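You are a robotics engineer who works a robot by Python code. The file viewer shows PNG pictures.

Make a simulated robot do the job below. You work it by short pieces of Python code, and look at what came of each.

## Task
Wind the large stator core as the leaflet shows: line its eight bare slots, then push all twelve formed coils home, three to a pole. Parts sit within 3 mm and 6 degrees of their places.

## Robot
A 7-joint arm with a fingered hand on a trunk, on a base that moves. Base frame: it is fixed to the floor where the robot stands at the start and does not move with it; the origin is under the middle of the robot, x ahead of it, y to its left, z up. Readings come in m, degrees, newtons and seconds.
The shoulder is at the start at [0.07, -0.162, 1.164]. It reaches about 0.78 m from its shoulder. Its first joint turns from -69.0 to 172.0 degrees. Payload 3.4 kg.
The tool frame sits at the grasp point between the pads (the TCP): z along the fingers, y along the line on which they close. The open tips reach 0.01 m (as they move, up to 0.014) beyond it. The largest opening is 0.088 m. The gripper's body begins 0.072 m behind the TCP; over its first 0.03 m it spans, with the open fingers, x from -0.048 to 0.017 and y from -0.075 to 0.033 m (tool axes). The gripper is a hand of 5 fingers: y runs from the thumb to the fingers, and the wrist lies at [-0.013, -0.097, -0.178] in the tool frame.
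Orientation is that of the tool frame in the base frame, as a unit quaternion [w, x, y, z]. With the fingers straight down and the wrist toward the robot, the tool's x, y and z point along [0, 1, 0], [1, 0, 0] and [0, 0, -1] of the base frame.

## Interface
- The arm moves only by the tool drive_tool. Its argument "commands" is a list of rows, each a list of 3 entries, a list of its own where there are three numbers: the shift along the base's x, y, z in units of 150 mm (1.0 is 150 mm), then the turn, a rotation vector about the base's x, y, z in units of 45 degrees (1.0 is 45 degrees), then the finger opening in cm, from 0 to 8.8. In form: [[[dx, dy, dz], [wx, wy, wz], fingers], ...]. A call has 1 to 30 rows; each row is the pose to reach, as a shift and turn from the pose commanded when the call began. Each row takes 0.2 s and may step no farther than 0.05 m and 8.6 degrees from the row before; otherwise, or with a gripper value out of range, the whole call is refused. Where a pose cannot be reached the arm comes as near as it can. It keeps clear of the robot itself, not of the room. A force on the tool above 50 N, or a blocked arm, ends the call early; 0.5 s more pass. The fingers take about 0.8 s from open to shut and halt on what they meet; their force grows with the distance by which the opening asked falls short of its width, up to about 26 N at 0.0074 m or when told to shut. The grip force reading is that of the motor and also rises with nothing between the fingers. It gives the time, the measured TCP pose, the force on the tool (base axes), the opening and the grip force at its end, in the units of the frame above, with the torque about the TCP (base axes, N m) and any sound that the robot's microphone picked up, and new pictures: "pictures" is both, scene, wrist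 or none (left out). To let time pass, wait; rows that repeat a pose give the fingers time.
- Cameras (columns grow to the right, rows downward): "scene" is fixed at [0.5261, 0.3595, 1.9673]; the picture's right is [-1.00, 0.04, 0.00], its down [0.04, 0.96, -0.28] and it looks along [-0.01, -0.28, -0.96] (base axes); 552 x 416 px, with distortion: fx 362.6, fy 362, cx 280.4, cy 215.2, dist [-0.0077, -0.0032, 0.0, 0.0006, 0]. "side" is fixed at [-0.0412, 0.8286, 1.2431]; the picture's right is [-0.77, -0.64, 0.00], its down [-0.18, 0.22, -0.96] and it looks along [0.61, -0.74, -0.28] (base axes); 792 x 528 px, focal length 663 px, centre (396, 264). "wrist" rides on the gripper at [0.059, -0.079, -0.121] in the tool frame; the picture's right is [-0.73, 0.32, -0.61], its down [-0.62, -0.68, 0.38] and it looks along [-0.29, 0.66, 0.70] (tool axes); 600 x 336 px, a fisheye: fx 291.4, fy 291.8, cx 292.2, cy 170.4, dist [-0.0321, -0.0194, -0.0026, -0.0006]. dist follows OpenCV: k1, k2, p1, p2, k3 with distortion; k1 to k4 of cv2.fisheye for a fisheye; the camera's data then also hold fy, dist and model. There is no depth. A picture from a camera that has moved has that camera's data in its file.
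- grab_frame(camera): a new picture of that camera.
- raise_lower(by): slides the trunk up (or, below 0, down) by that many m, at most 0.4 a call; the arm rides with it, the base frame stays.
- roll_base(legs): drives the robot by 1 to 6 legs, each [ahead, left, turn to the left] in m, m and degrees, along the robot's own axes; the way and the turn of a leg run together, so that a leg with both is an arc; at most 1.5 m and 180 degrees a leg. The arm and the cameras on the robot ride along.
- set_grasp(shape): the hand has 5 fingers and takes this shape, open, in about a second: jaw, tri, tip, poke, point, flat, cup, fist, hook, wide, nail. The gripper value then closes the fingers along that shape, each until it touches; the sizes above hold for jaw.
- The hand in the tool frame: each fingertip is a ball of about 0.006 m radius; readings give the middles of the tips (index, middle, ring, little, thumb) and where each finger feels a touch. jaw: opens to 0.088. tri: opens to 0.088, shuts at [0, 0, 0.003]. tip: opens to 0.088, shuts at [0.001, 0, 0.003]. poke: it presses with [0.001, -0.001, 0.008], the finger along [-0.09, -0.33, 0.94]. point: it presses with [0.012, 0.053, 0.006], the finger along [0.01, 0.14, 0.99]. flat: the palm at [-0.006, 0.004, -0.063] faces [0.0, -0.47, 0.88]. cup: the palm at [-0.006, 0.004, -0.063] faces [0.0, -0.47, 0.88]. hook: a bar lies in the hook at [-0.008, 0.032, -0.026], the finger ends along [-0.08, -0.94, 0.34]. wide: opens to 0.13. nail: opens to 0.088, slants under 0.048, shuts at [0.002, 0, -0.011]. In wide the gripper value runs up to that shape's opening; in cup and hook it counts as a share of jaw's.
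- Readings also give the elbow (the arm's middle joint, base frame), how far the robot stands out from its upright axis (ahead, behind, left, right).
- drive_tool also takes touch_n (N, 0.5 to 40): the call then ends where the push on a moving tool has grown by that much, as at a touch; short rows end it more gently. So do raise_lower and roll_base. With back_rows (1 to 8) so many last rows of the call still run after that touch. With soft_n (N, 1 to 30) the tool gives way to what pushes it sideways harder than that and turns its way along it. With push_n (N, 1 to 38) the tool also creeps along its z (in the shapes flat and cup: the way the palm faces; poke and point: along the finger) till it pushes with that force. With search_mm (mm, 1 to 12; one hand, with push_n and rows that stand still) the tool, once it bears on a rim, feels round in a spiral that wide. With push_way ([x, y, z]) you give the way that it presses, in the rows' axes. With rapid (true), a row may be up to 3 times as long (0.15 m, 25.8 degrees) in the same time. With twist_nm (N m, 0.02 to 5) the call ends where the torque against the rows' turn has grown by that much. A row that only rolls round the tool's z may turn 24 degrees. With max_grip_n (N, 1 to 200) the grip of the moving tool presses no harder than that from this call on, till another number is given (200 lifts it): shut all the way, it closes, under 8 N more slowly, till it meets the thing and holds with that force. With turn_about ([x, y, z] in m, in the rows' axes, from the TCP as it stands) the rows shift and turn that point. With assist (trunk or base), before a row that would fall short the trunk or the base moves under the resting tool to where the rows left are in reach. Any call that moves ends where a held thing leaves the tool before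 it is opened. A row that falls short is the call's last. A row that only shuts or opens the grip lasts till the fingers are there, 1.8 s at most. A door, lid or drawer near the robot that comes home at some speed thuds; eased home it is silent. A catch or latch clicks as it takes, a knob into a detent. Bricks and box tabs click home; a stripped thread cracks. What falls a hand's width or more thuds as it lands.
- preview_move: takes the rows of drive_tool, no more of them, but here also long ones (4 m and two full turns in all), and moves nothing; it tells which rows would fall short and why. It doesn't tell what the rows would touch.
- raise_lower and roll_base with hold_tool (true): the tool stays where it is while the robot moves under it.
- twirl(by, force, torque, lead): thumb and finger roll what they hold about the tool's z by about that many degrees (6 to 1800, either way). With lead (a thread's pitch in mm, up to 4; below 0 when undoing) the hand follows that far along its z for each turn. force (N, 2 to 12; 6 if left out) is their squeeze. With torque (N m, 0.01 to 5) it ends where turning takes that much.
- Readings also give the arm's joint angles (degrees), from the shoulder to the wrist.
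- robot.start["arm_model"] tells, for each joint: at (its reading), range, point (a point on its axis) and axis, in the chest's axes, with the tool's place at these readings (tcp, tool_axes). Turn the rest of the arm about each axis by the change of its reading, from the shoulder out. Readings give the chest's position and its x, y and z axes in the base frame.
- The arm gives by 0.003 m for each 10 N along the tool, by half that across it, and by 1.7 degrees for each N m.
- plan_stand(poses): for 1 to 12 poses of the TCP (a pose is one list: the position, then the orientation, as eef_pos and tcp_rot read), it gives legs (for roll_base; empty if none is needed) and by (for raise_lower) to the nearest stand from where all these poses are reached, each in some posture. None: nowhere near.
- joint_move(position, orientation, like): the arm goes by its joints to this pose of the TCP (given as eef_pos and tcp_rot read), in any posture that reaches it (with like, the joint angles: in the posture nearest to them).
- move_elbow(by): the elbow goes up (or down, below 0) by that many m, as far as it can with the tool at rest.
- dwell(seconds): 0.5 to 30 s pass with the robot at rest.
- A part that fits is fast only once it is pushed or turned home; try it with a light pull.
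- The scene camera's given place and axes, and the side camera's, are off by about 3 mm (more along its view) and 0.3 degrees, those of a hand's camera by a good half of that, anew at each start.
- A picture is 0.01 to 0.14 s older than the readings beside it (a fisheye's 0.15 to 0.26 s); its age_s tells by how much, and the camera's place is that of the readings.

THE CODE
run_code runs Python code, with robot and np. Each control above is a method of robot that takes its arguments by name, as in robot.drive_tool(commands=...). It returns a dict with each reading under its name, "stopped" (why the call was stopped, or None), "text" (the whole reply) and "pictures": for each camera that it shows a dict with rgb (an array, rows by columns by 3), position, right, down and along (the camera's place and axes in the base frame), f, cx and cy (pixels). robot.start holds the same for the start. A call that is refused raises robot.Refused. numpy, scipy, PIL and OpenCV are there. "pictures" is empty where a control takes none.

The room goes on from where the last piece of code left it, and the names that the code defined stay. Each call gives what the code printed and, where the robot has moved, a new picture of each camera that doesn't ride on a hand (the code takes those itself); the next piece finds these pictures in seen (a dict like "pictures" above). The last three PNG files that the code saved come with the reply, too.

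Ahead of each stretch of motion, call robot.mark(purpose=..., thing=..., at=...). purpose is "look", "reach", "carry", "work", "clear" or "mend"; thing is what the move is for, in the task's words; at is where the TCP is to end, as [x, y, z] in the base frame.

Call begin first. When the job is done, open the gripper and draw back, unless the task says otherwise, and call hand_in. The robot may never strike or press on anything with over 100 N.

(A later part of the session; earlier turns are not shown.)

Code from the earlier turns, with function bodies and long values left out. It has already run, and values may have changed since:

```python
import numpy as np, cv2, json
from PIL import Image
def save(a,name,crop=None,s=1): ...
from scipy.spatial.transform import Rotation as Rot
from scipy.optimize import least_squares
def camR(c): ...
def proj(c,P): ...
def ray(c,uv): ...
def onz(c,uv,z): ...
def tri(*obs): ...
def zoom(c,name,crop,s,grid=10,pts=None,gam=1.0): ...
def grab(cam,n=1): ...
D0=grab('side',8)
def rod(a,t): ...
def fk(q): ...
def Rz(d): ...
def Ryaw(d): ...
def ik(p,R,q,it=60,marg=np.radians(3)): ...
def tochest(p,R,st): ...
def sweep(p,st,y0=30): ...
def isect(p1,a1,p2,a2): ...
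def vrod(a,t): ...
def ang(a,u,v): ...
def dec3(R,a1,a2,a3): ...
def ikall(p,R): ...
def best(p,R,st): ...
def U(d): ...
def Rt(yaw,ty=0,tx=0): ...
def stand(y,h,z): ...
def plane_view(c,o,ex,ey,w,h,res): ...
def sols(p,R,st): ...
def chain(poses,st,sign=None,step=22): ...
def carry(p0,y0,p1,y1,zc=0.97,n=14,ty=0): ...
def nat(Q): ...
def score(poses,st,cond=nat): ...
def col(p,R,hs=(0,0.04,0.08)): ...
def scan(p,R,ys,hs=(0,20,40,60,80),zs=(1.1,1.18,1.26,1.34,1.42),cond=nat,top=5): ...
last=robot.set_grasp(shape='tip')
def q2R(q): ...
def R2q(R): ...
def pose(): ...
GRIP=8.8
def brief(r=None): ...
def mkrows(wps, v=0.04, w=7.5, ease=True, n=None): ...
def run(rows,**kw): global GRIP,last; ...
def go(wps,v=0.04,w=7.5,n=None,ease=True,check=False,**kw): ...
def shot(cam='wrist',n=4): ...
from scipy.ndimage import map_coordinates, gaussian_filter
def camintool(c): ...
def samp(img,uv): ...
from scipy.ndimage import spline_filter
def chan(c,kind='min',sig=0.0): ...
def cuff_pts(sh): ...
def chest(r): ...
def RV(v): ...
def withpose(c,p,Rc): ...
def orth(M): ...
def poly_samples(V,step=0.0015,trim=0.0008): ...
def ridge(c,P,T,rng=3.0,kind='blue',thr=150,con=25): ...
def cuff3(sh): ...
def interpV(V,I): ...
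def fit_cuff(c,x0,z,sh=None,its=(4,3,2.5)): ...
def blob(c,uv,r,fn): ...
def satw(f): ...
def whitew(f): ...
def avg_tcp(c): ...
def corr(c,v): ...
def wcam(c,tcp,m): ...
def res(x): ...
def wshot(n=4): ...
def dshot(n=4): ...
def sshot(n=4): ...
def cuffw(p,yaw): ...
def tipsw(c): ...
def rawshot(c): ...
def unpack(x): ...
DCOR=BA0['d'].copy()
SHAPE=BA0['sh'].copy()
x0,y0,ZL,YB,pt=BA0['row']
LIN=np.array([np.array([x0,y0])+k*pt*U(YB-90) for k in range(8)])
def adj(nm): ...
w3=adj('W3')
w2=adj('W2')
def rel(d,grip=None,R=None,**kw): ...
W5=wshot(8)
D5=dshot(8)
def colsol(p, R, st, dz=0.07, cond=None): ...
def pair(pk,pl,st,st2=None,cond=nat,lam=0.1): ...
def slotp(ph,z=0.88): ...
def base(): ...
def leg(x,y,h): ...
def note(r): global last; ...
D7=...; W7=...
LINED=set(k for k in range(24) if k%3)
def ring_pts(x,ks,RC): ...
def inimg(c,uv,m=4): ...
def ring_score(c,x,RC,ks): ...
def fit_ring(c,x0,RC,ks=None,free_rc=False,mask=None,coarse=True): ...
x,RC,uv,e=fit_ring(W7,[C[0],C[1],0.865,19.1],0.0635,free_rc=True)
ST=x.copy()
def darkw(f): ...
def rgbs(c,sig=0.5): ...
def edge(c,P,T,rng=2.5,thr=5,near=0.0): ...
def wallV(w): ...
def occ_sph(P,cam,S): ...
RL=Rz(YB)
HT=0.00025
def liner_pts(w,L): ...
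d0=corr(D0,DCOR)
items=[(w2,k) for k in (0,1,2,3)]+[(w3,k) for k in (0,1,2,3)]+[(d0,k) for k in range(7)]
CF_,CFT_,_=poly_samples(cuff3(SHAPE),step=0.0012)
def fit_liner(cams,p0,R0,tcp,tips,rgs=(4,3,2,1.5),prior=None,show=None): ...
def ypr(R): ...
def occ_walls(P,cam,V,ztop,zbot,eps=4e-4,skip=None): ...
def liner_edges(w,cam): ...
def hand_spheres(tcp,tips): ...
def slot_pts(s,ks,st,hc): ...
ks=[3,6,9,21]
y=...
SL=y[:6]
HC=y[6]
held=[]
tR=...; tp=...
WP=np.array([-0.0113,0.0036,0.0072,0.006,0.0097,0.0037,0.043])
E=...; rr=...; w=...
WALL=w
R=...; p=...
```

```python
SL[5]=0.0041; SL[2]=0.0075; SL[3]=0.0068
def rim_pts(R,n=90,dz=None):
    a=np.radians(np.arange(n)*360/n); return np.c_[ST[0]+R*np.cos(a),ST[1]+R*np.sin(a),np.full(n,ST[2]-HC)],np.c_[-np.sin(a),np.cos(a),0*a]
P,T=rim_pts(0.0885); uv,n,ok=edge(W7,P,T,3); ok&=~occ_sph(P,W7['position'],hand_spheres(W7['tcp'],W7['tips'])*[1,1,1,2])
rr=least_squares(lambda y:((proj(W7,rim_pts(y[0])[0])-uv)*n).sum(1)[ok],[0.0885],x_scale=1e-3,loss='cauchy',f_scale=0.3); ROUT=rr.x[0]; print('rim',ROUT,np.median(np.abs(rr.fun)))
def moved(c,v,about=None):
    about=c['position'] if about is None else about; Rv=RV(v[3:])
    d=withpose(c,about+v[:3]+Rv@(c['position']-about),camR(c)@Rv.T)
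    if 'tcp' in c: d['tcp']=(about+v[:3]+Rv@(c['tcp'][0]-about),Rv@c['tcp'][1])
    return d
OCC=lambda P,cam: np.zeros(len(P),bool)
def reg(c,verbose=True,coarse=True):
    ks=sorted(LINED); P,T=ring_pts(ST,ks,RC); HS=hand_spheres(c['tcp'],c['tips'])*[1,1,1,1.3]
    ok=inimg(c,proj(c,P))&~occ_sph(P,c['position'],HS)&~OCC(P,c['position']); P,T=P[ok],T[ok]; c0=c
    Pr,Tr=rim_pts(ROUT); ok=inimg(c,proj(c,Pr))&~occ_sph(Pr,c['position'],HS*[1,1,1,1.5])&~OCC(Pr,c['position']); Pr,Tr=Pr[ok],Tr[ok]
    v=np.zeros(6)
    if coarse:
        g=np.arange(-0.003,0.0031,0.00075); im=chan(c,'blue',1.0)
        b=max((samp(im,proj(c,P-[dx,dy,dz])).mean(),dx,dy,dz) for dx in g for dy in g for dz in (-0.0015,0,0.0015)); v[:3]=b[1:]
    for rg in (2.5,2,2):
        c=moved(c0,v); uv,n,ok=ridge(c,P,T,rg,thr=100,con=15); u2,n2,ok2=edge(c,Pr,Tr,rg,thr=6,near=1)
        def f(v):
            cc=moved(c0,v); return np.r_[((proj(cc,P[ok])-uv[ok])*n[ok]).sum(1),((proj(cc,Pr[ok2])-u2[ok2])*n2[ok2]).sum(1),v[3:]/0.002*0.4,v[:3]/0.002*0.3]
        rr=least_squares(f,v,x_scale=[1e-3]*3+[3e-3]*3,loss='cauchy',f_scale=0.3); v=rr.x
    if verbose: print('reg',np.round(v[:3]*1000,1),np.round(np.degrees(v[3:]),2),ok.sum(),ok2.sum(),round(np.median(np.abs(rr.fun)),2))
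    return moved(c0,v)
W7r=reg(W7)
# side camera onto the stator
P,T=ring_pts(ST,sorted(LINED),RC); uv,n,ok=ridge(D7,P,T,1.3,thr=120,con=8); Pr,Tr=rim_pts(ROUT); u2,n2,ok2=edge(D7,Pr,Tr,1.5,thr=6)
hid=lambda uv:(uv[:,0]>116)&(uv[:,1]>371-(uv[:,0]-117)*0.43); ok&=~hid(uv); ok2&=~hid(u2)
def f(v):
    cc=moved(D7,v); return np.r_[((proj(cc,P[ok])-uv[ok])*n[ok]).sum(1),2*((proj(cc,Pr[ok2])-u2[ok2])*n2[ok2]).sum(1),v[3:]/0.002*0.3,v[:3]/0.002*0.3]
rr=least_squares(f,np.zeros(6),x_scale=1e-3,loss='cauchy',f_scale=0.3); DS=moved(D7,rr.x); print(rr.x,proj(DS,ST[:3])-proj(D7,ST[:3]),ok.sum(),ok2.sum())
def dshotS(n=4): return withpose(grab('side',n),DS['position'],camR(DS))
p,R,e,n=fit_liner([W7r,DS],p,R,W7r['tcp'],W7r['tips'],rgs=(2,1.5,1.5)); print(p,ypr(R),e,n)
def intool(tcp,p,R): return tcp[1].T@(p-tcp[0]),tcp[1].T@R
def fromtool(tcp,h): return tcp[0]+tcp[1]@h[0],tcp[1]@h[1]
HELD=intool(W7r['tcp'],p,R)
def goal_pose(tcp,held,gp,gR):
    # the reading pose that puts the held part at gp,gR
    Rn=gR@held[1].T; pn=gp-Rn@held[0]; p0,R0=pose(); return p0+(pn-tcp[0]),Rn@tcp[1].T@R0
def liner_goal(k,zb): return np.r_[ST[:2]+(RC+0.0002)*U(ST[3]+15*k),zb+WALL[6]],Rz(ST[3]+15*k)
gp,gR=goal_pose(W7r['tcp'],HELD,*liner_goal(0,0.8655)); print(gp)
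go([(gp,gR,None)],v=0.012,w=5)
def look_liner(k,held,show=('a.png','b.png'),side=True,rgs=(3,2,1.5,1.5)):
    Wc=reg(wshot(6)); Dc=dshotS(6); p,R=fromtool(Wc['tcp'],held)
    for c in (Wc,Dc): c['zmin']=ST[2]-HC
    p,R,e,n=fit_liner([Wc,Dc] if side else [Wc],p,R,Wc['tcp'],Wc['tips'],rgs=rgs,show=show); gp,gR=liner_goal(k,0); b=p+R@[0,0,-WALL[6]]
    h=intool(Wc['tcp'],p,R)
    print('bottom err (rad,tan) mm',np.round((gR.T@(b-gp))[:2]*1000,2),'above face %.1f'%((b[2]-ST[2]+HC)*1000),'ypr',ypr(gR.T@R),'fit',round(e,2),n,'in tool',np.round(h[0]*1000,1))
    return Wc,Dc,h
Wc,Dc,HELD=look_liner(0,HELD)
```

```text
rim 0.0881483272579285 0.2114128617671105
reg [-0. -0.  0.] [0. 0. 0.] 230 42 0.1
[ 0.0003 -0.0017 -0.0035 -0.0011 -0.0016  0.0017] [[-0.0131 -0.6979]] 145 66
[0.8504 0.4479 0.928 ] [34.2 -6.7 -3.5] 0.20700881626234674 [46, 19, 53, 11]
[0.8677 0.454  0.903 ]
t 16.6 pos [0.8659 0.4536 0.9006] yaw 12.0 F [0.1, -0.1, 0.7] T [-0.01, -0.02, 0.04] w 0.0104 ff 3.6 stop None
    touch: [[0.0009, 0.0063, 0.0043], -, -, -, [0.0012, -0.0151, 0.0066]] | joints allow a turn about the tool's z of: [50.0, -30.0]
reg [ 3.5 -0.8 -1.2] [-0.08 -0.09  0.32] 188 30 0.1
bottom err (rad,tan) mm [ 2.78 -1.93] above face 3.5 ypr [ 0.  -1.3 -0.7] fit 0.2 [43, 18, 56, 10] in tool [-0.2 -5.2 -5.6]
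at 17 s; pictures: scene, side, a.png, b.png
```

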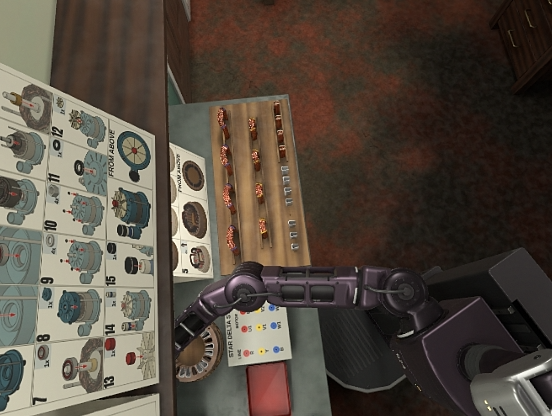

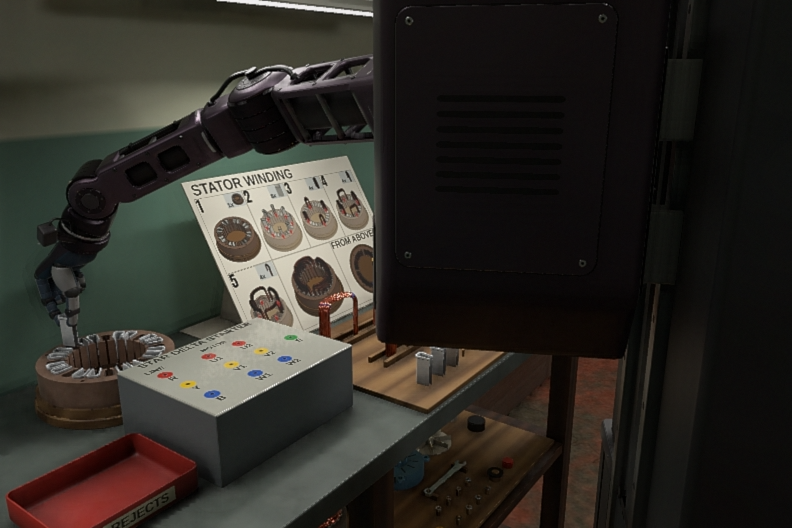

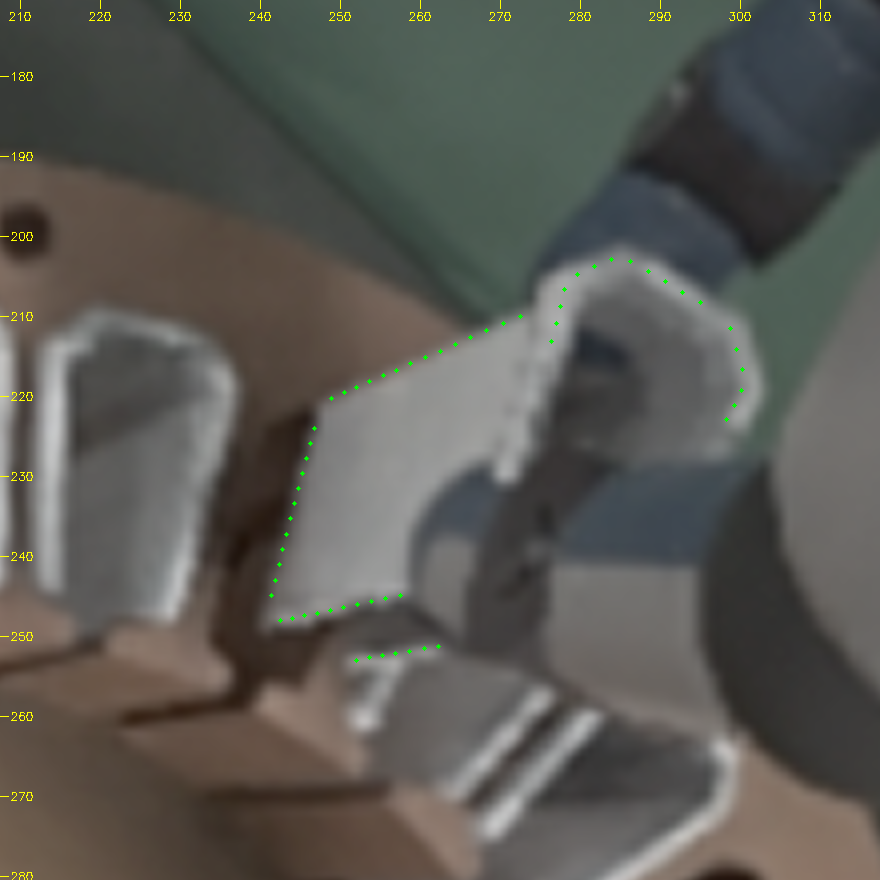

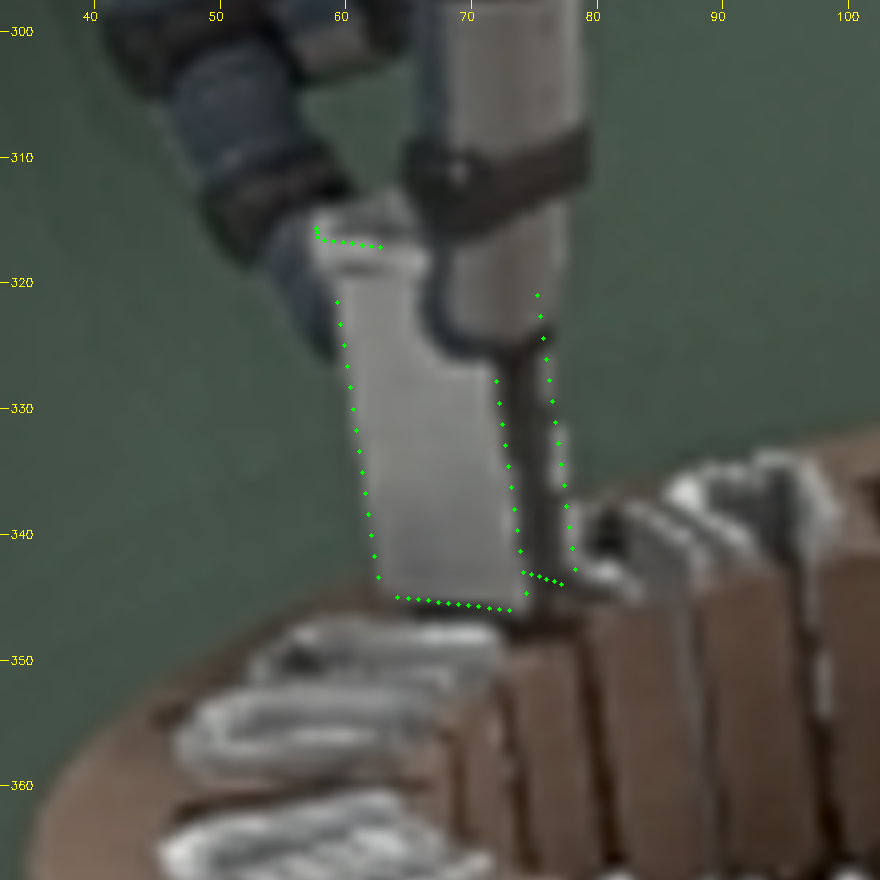

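```python
ZF=ST[2]-HC
gp,gR=goal_pose(Wc['tcp'],HELD,*liner_goal(0,ZF+0.0025)); print(gp-pose()[0])
go([(gp,gR,None)],n=2)
Wc,Dc,HELD=look_liner(0,HELD); print(last['joint angles'],last['chest position'])
```

```text
[-0.0023  0.0008 -0.0011]
t 17.3 pos [0.8662 0.4532 0.9012] yaw 12.1 F [-0.5, -0.7, -0.4] T [0.0, -0.01, 0.0] w 0.0104 ff 3.9 stop None
    touch: [[0.0006, 0.0058, 0.0042], -, -, -, [0.0011, -0.0149, 0.007]] | joints allow a turn about the tool's z of: [50.0, -30.0]
reg [ 2.7 -0.2 -2.4] [-0.03 -0.13 -0.08] 181 32 0.1
bottom err (rad,tan) mm [ 1.01 -0.45] above face 1.2 ypr [-0.8  0.3  1.1] fit 0.24 [47, 14, 55, 2] in tool [-1.2 -4.4 -4.8]
[86.2, 39.3, -117.2, 50.2, 92.3, -39.4, 36.3] [0.1451, 0.4238, 1.2214]
at 17 s; pictures: scene, side, a.png, b.png
```

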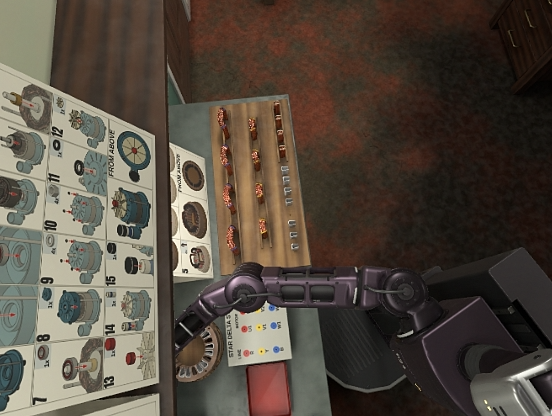

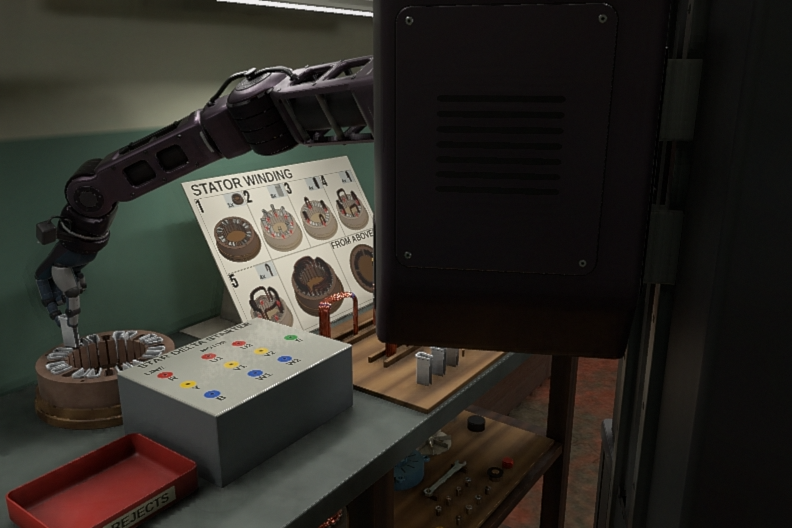

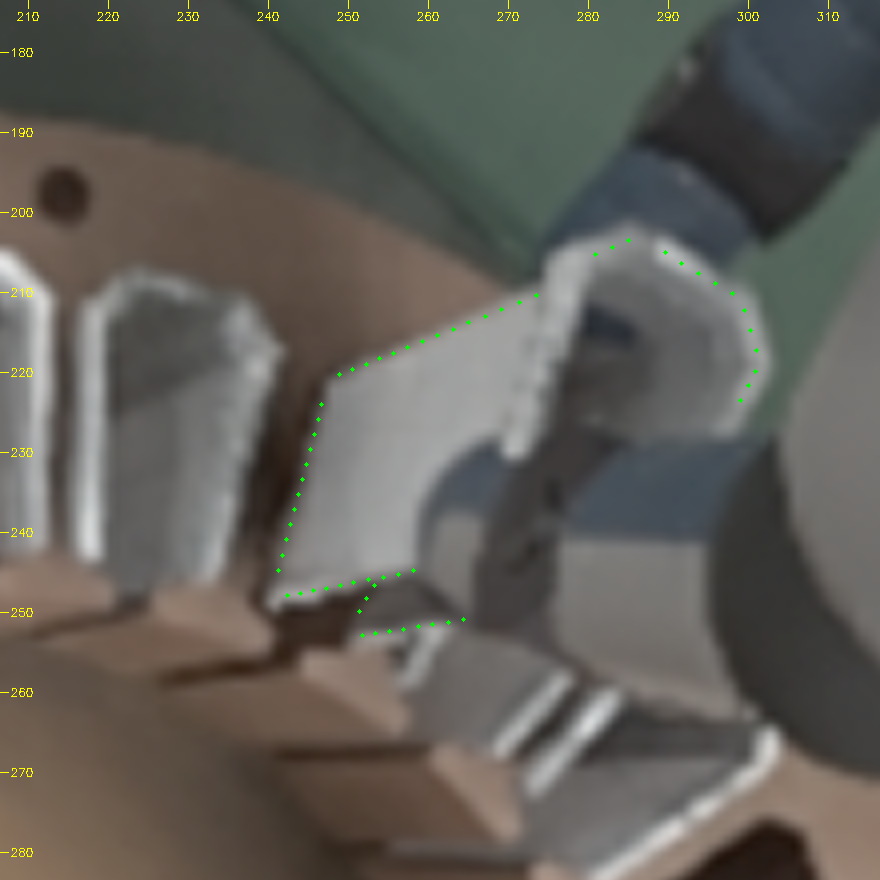

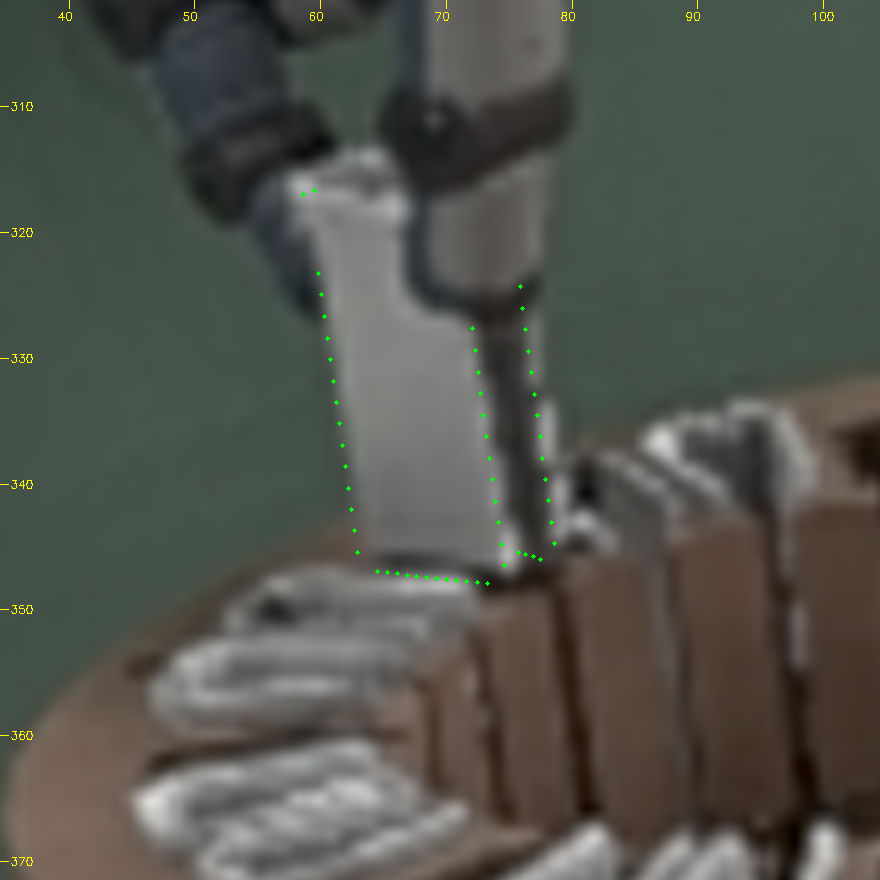

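```python
for c in (W7r,Wc): print(c['tcp'][0],c['tcp0'][0],avg_tcp(rawshot(c))[0]*2-c['tcp0'][0])
def errs(tcp,held,k):
    p,R=fromtool(tcp,held); gp,gR=liner_goal(k,0); b=p+R@[0,0,-WALL[6]]
    print('bottom err (rad,tan) mm',np.round((gR.T@(b-gp))[:2]*1000,2),'above face %.1f'%((b[2]-ZF)*1000),'ypr',ypr(gR.T@R))
Dc['zmin']=ZF+0.006
p,R=fromtool(Wc['tcp'],HELD); p,R,e,n=fit_liner([Wc,Dc],p+[0,0,0.001],R,Wc['tcp'],Wc['tips'],rgs=(1.5,1.5,1.5)); h=intool(Wc['tcp'],p,R); print(h[0]); errs(Wc['tcp'],h,0)
p,R,e,n=fit_liner([W7r,DS],*fromtool(W7r['tcp'],h),W7r['tcp'],W7r['tips'],rgs=(2,1.5,1.5)); h7=intool(W7r['tcp'],p,R); print(h7[0]); errs(Wc['tcp'],h7,0)
P,T=slot_pts(SL,[0],ST,HC); p,R=fromtool(Wc['tcp'],h7); Vb=np.c_[wallV(WALL),np.full(6,-WALL[6])]@R.T+p; Vb=poly_samples(Vb,0.001,0)[0]; Vd=Vb.copy(); Vd[:,2]=ZF
zoom(Wc,'a.png',(215,205,285,275),14,pts=proj(Wc,P),gam=0.6); zoom(Wc,'b.png',(215,205,285,275),14,pts=proj(Wc,Vd),gam=0.6)
```

```text
[0.8543 0.4503 0.9227] [0.8548 0.4512 0.9228] [0.8538 0.4495 0.9226]
[0.8684 0.4531 0.8985] [0.8662 0.4532 0.9012] [0.8646 0.4538 0.9001]
[-0.0003 -0.0057 -0.0064]
bottom err (rad,tan) mm [0.43 0.07] above face 3.0 ypr [-1.  -0.3  0.5]
[-0.0004 -0.0046 -0.0053]
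bottom err (rad,tan) mm [ 0.44 -0.16] above face 1.8 ypr [-0.4  0.9  0.4]
at 17 s; pictures: a.png, b.png
```

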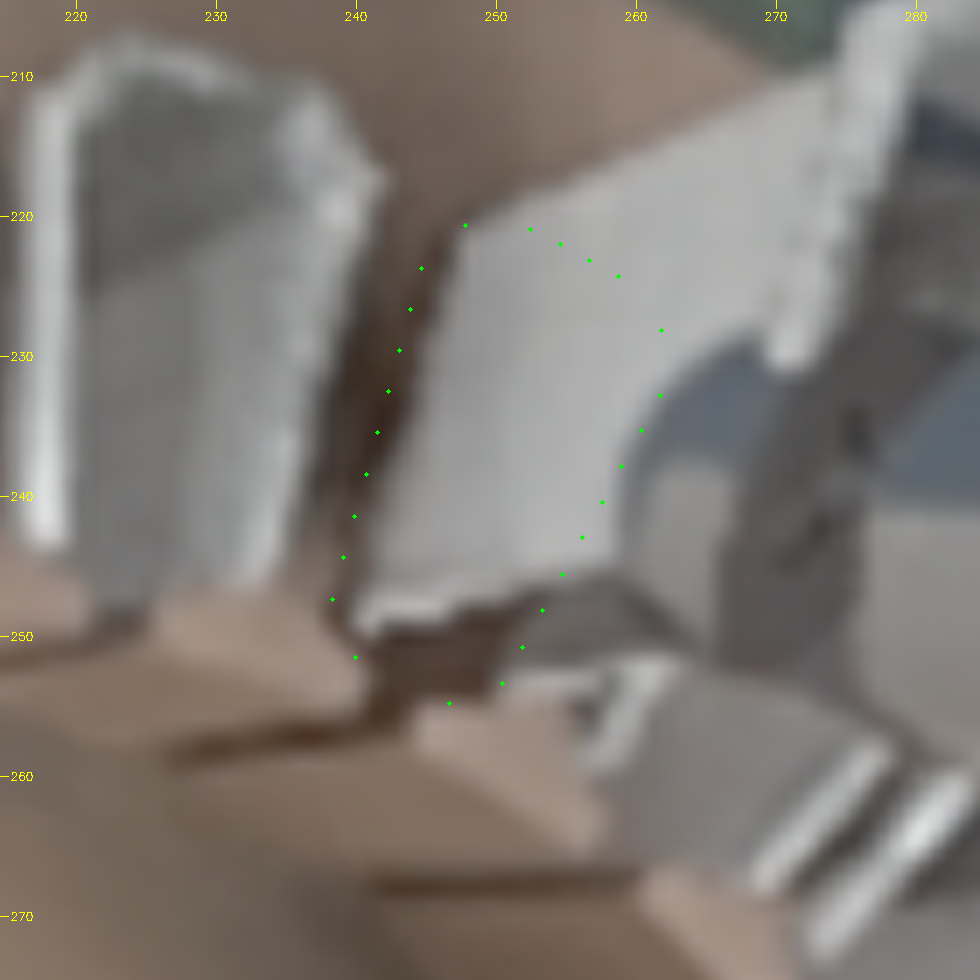

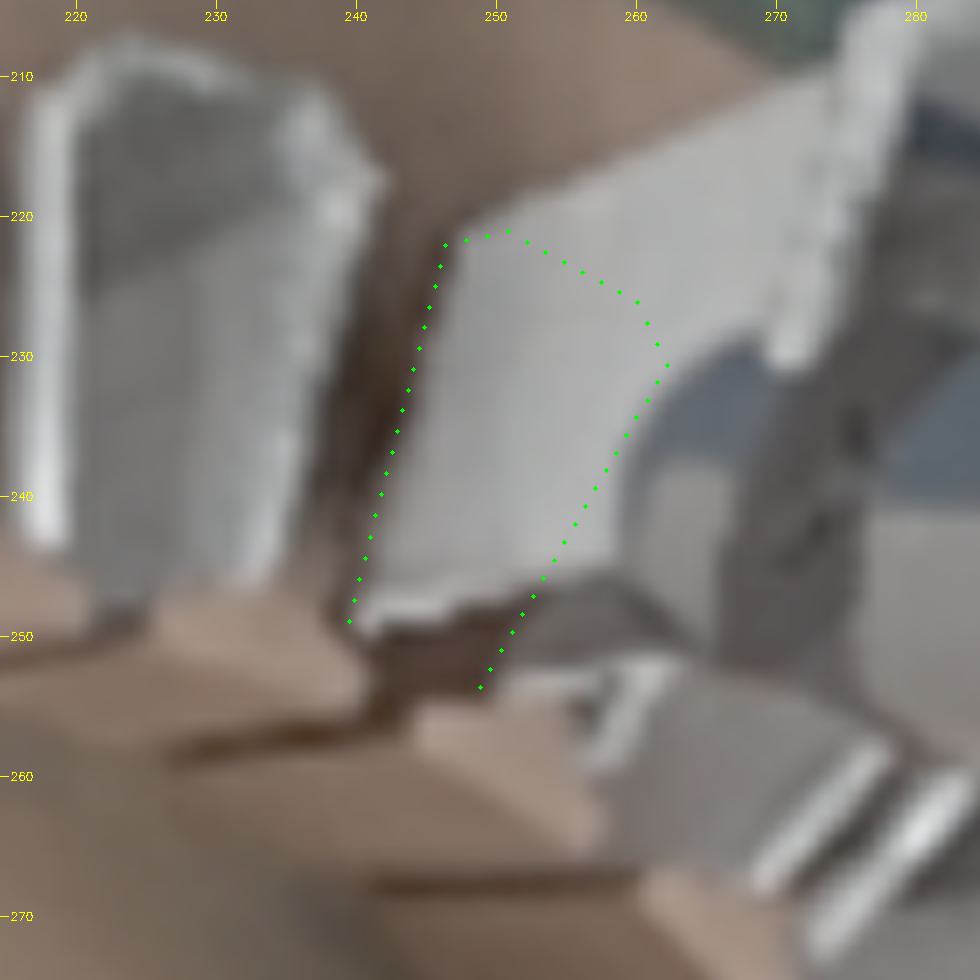

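```python
HELD=((h[0]+h7[0])/2,orth(h[1]+h7[1]))
def line(ds,grip=None,**kw):
    g=GRIP if grip is None else grip
    return run([[(np.array(d,float)/0.15).tolist(),[0,0,0],g] for d in ds],**kw)
c=-0.0004*U(ST[3])
line([np.r_[c,-z] for z in (0.0005,0.002,0.0035,0.005,0.007,0.010,0.013)],touch_n=2.5)
Wc,Dc,h=look_liner(0,HELD)
```

```text
t 19.0 pos [0.8673 0.4531 0.8964] yaw 12.1 F [0.0, 0.7, 0.2] T [-0.02, 0.02, -0.02] w 0.0101 ff 3.6 stop stopped in row 6: the force on the tool changed by as much as was asked; the commanded pose now lies on the row's line, as far along as the tool got
    touch: [[0.0011, 0.0053, 0.0032], -, -, -, [-0.0002, -0.0148, 0.0073]] | joints allow a turn about the tool's z of: [50.0, -30.0] | stopped in row 6: the force on the tool changed by as much as was asked; the commanded pose now lies on the row's line, as far along as the tool got
reg [ 2.3 -0.6 -2.2] [-0.03 -0.01 -0.09] 180 31 0.1
bottom err (rad,tan) mm [ 1.   -1.04] above face -0.8 ypr [ 1.6  0.1 -0.3] fit 0.2 [32, 17, 38, 10] in tool [-0.3 -5.4 -6.9]
at 19 s; pictures: scene, side, a.png, b.png
```

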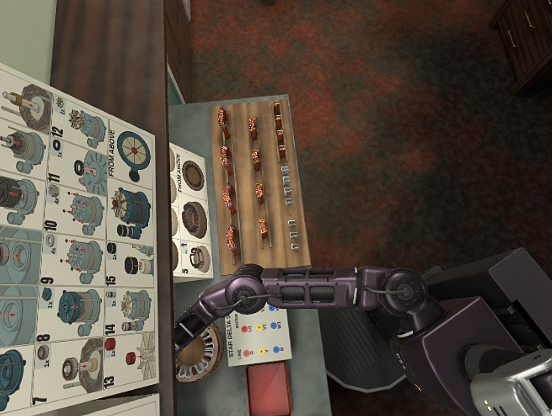

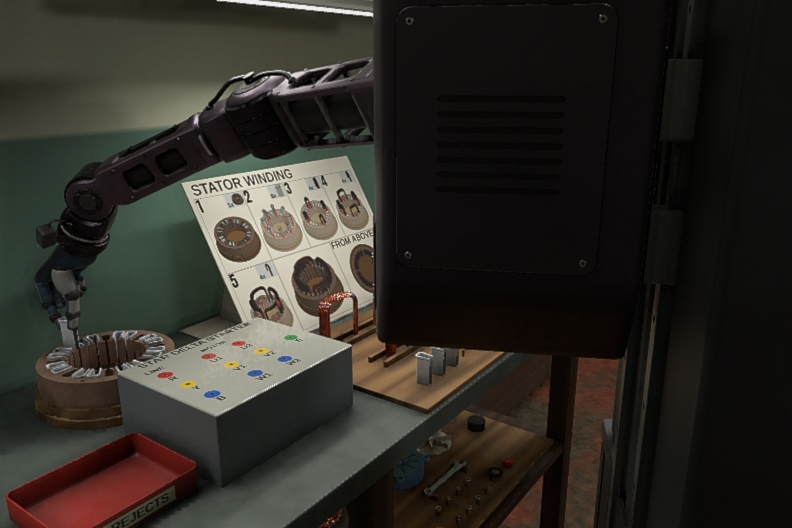

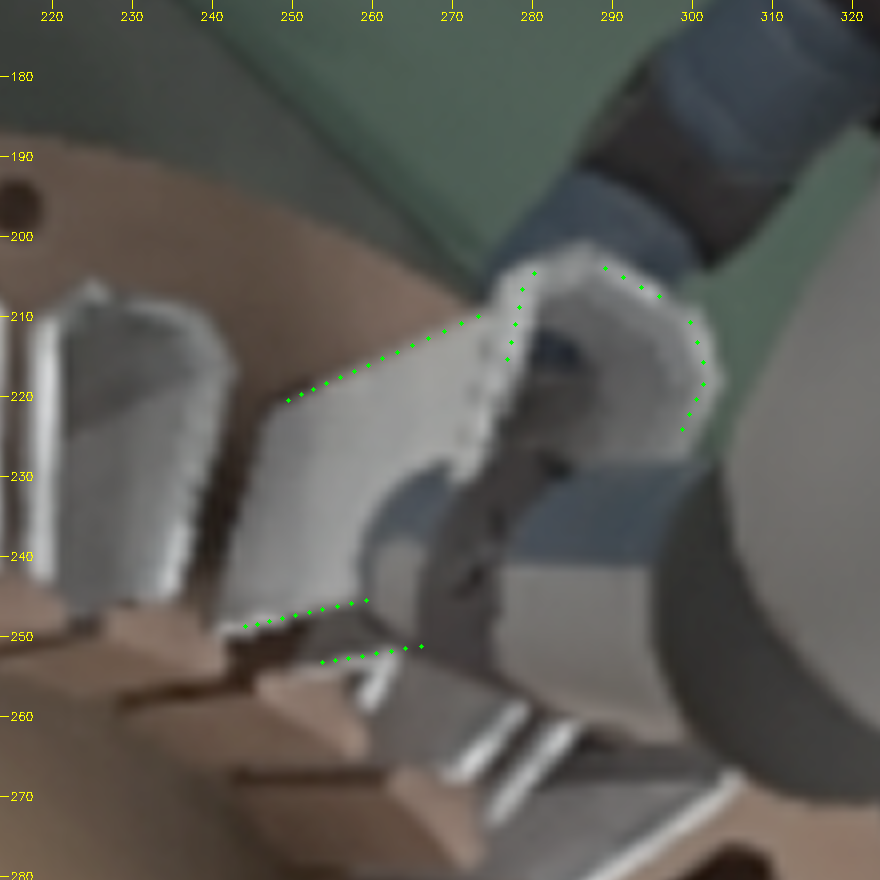

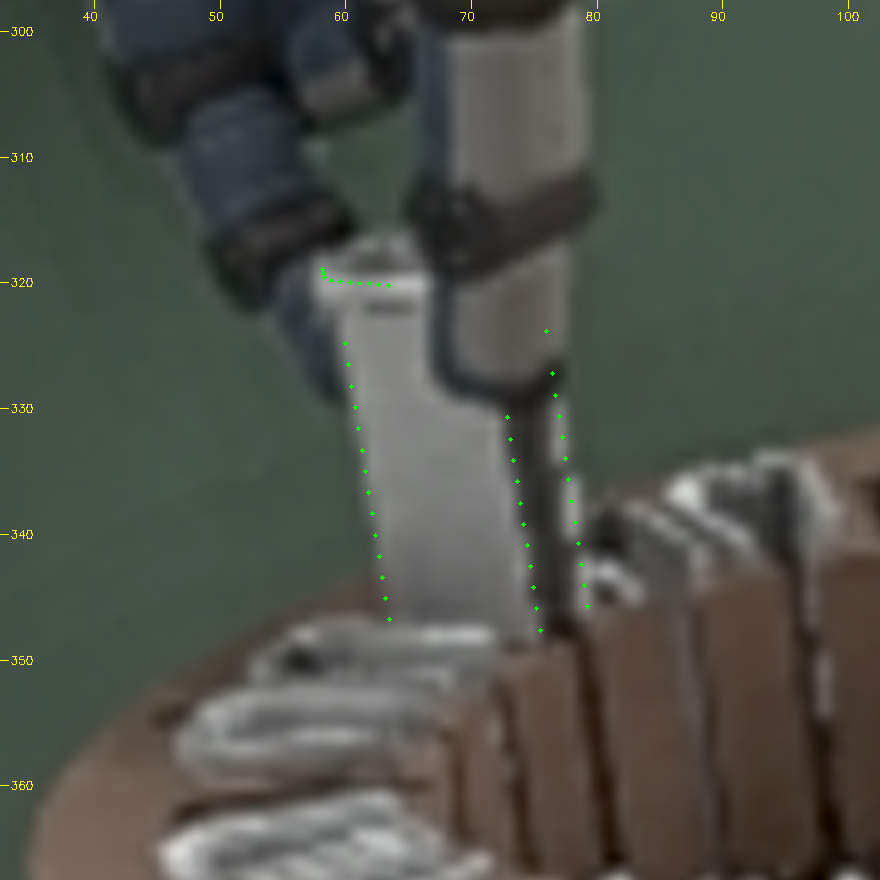

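```python
print(Wc['tcp'][0]); errs(Wc['tcp'],HELD,0)
P,T=slot_pts(SL,[0],ST,HC); p,R=fromtool(Wc['tcp'],HELD); Vb=np.c_[wallV(WALL),np.full(6,-WALL[6])]@R.T+p; Vb=poly_samples(Vb,0.001,0)[0]
zoom(Wc,'a.png',(215,205,285,275),14,pts=proj(Wc,P),gam=0.6); zoom(Wc,'b.png',(215,205,285,275),14,pts=proj(Wc,Vb),gam=0.6)
zoom(Wc,'c.png',(60,140,340,336),4.5,pts=proj(Wc,np.vstack([ring_pts(ST,sorted(LINED),RC)[0],rim_pts(ROUT)[0]])),gam=0.7)
```

```text
[0.869  0.4527 0.8942]
bottom err (rad,tan) mm [ 0.81 -0.52] above face -1.9 ypr [-0.7  0.4  0.5]
at 19 s; pictures: a.png, b.png, c.png
```

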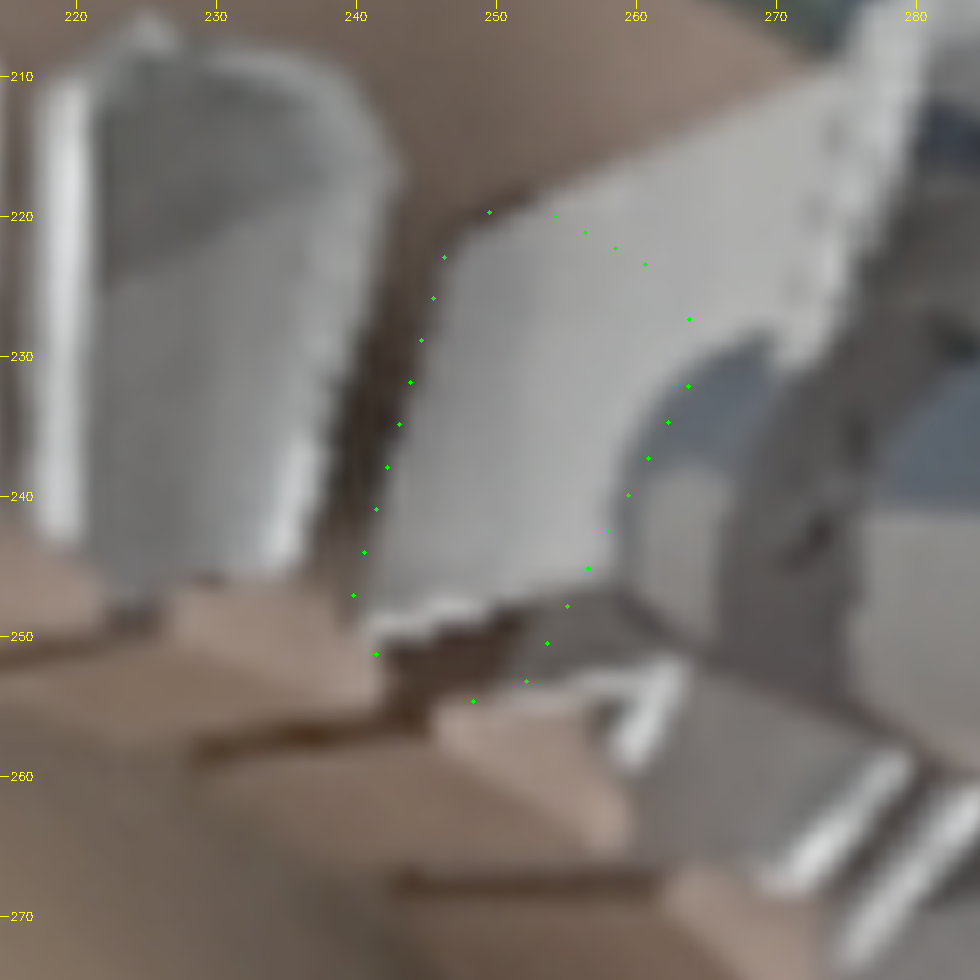

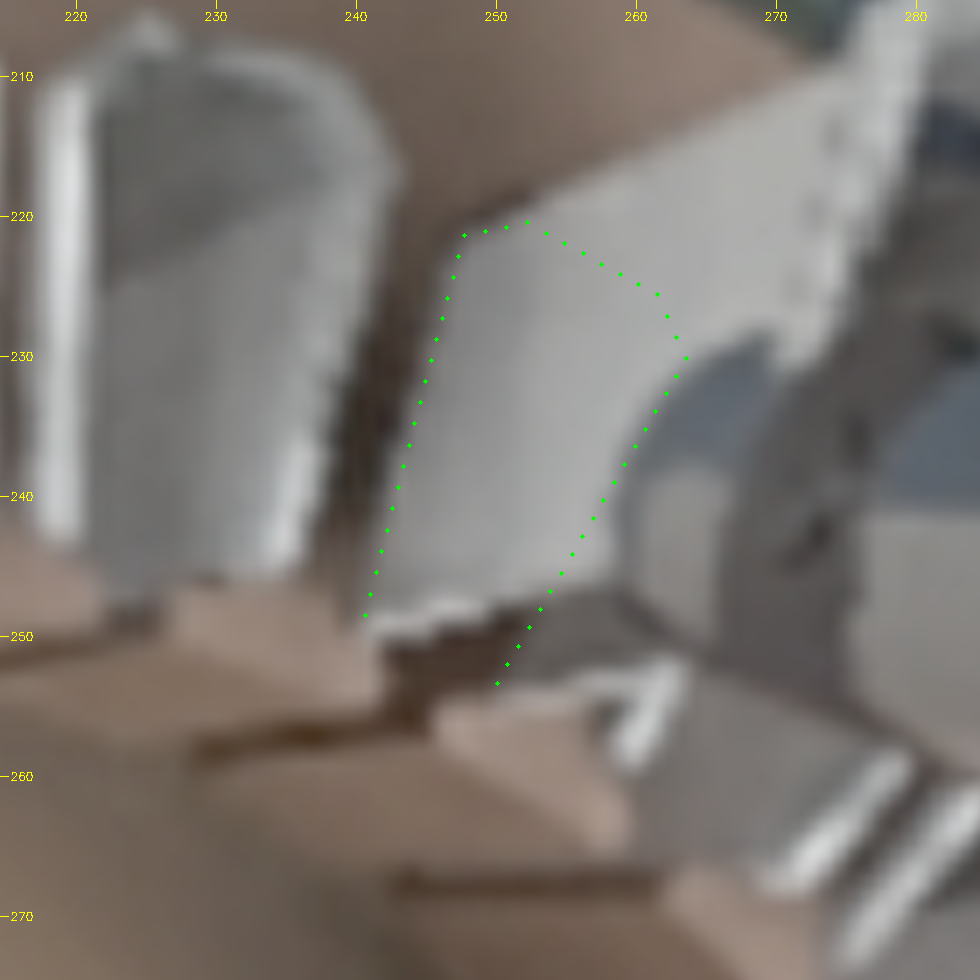

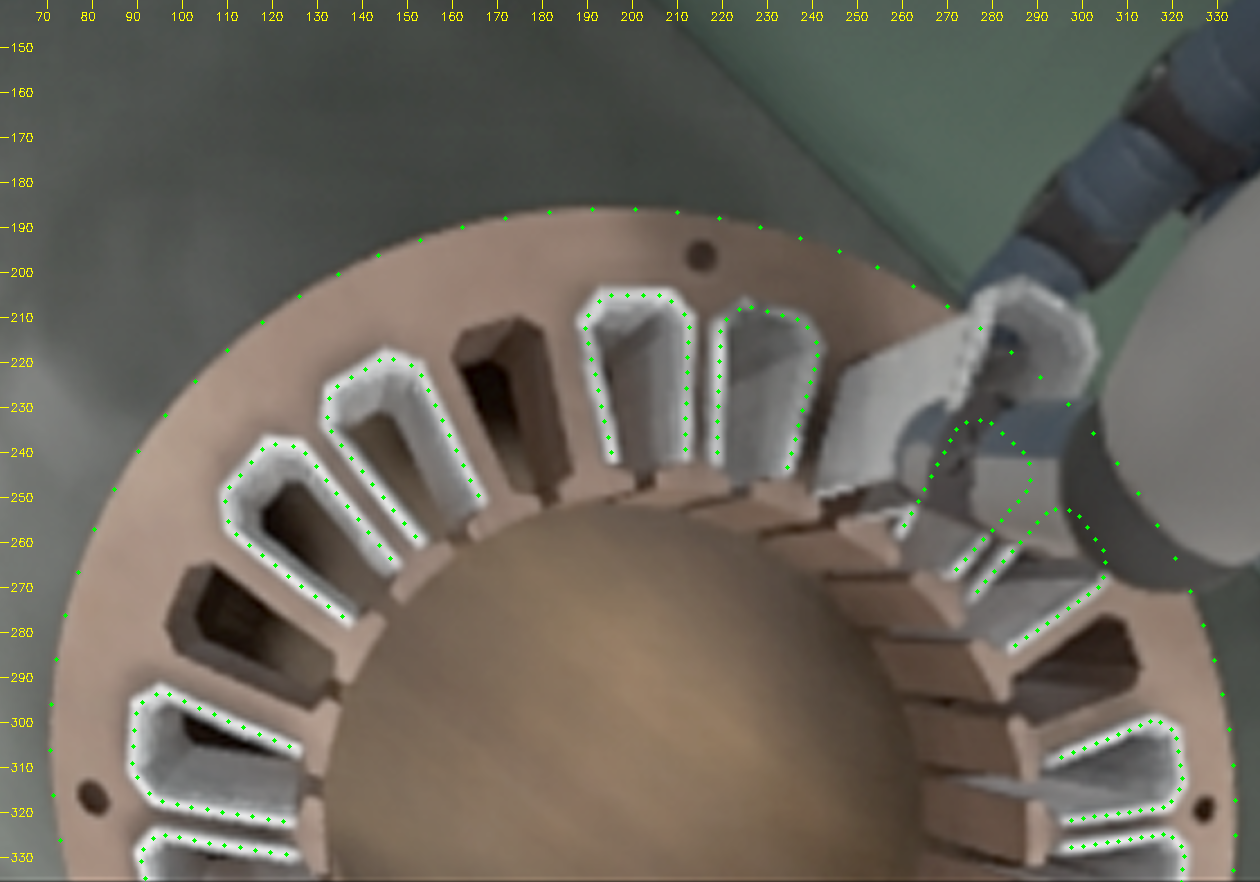

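```python
c=-0.0007*U(ST[3])+0.0005*U(ST[3]+90)
line([np.r_[c,-z] for z in (0.0,0.0,0.001,0.0025,0.004,0.006,0.008)],touch_n=4)
Wc,Dc,h=look_liner(0,HELD); print(Wc['tcp'][0]); errs(Wc['tcp'],HELD,0)
```

```text
t 20.7 pos [0.8651 0.4546 0.8912] yaw 12.1 F [1.3, 0.8, 2.8] T [0.0, 0.02, -0.01] w 0.0106 ff 3.2 stop None
    touch: [[0.0003, 0.007, 0.0028], -, -, -, [0.0004, -0.0151, 0.007]] | joints allow a turn about the tool's z of: [50.0, -30.0]
reg [ 3.6 -0.9 -0.7] [-0.02 -0.03 -0.09] 178 31 0.1
bottom err (rad,tan) mm [-0.14 -1.28] above face -4.7 ypr [ 2.6  4.1 -0.4] fit 0.19 [24, 12, 32, 3] in tool [-0.9 -2.7 -7.5]
[0.8679 0.4535 0.89  ]
bottom err (rad,tan) mm [0.06 0.58] above face -6.1 ypr [-0.7  0.4  0.6]
at 21 s; pictures: scene, side, a.png, b.png
```

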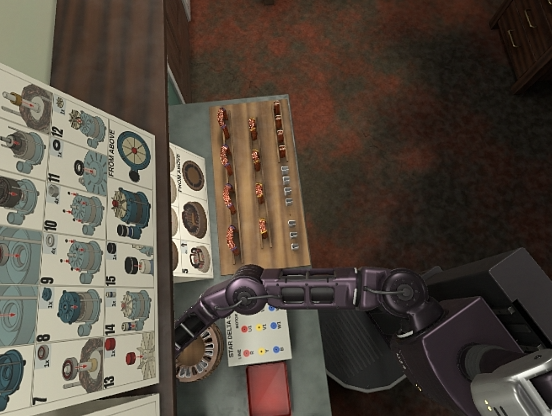

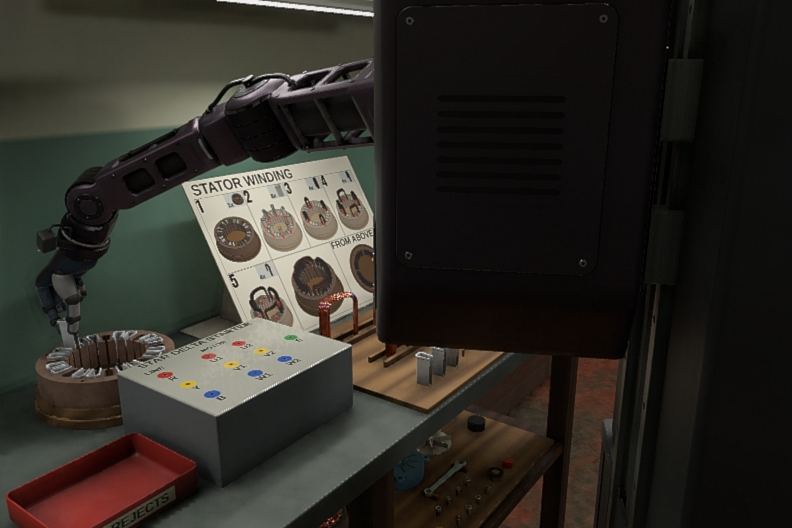

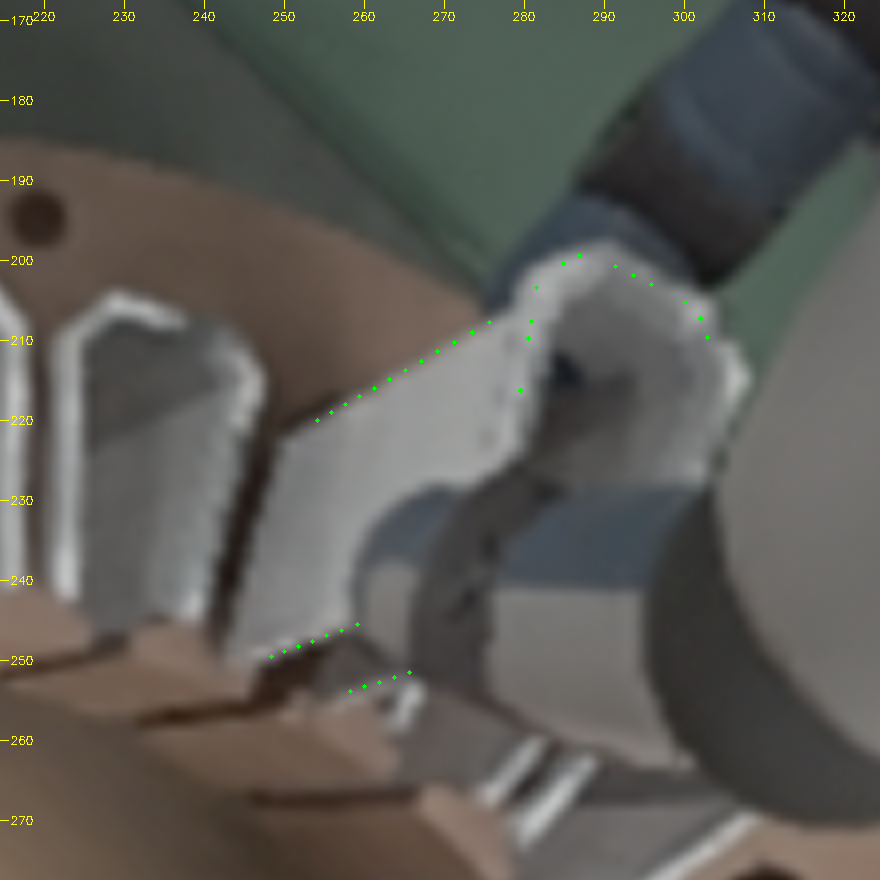

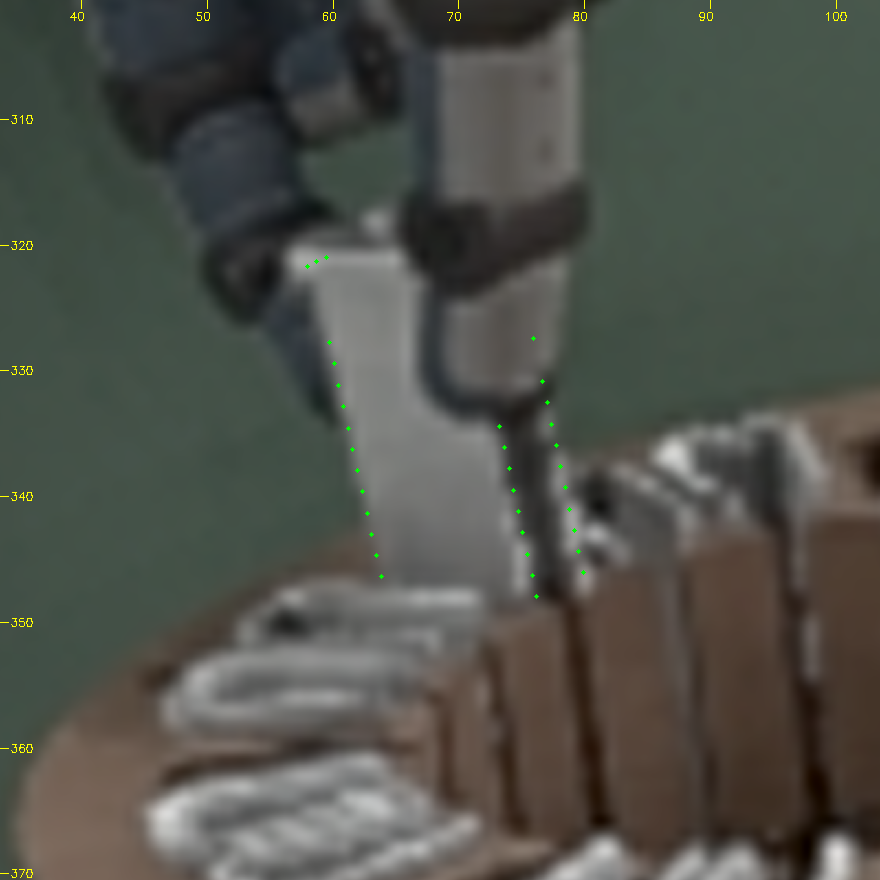

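```python
def slotview(c,k,name,z=None,half=(0.022,0.016),res=0.00004,extra=None,gam=0.6):
    z=ZF if z is None else z; a=ST[3]+15*k; ex=np.r_[U(a),0]; ey=np.r_[U(a-90),0]; cen=np.r_[ST[:2]+RC*U(a),z]; o=cen-half[0]*ex-half[1]*ey
    im=plane_view(c,o,ex,ey,2*half[0],2*half[1],res); im=(255*(im/255.)**gam).astype(np.uint8).copy()
    T=lambda x,y:(int((x+half[0])/res),int((half[1]-y)/res))
    V=wallV(np.r_[SL,0])
    for x,y in poly_samples(np.c_[np.vstack([V,V[:1]]),np.zeros(7)],0.001,0)[0][:,:2]: cv2.circle(im,T(x,y),2,(0,255,0),-1)
    if extra is not None:
        for P in extra: q=P-cen; cv2.circle(im,T(q@ex,-q@ey),2,(255,0,0),-1)
    for x in range(-20,21,2): cv2.putText(im,str(x),(T(x/1000,0)[0]-6,14),0,0.4,(255,255,0),1)
    for y in range(-14,15,2): cv2.putText(im,str(y),(2,T(0,y/1000)[1]+4),0,0.4,(255,255,0),1)
    if name: Image.fromarray(im).save(name)
    return im
slotview(Wc,0,'a.png'); slotview(Wc,3,'b.png'); slotview(Wc,5,'c.png')
```

```text
at 21 s; pictures: a.png, b.png, c.png
```

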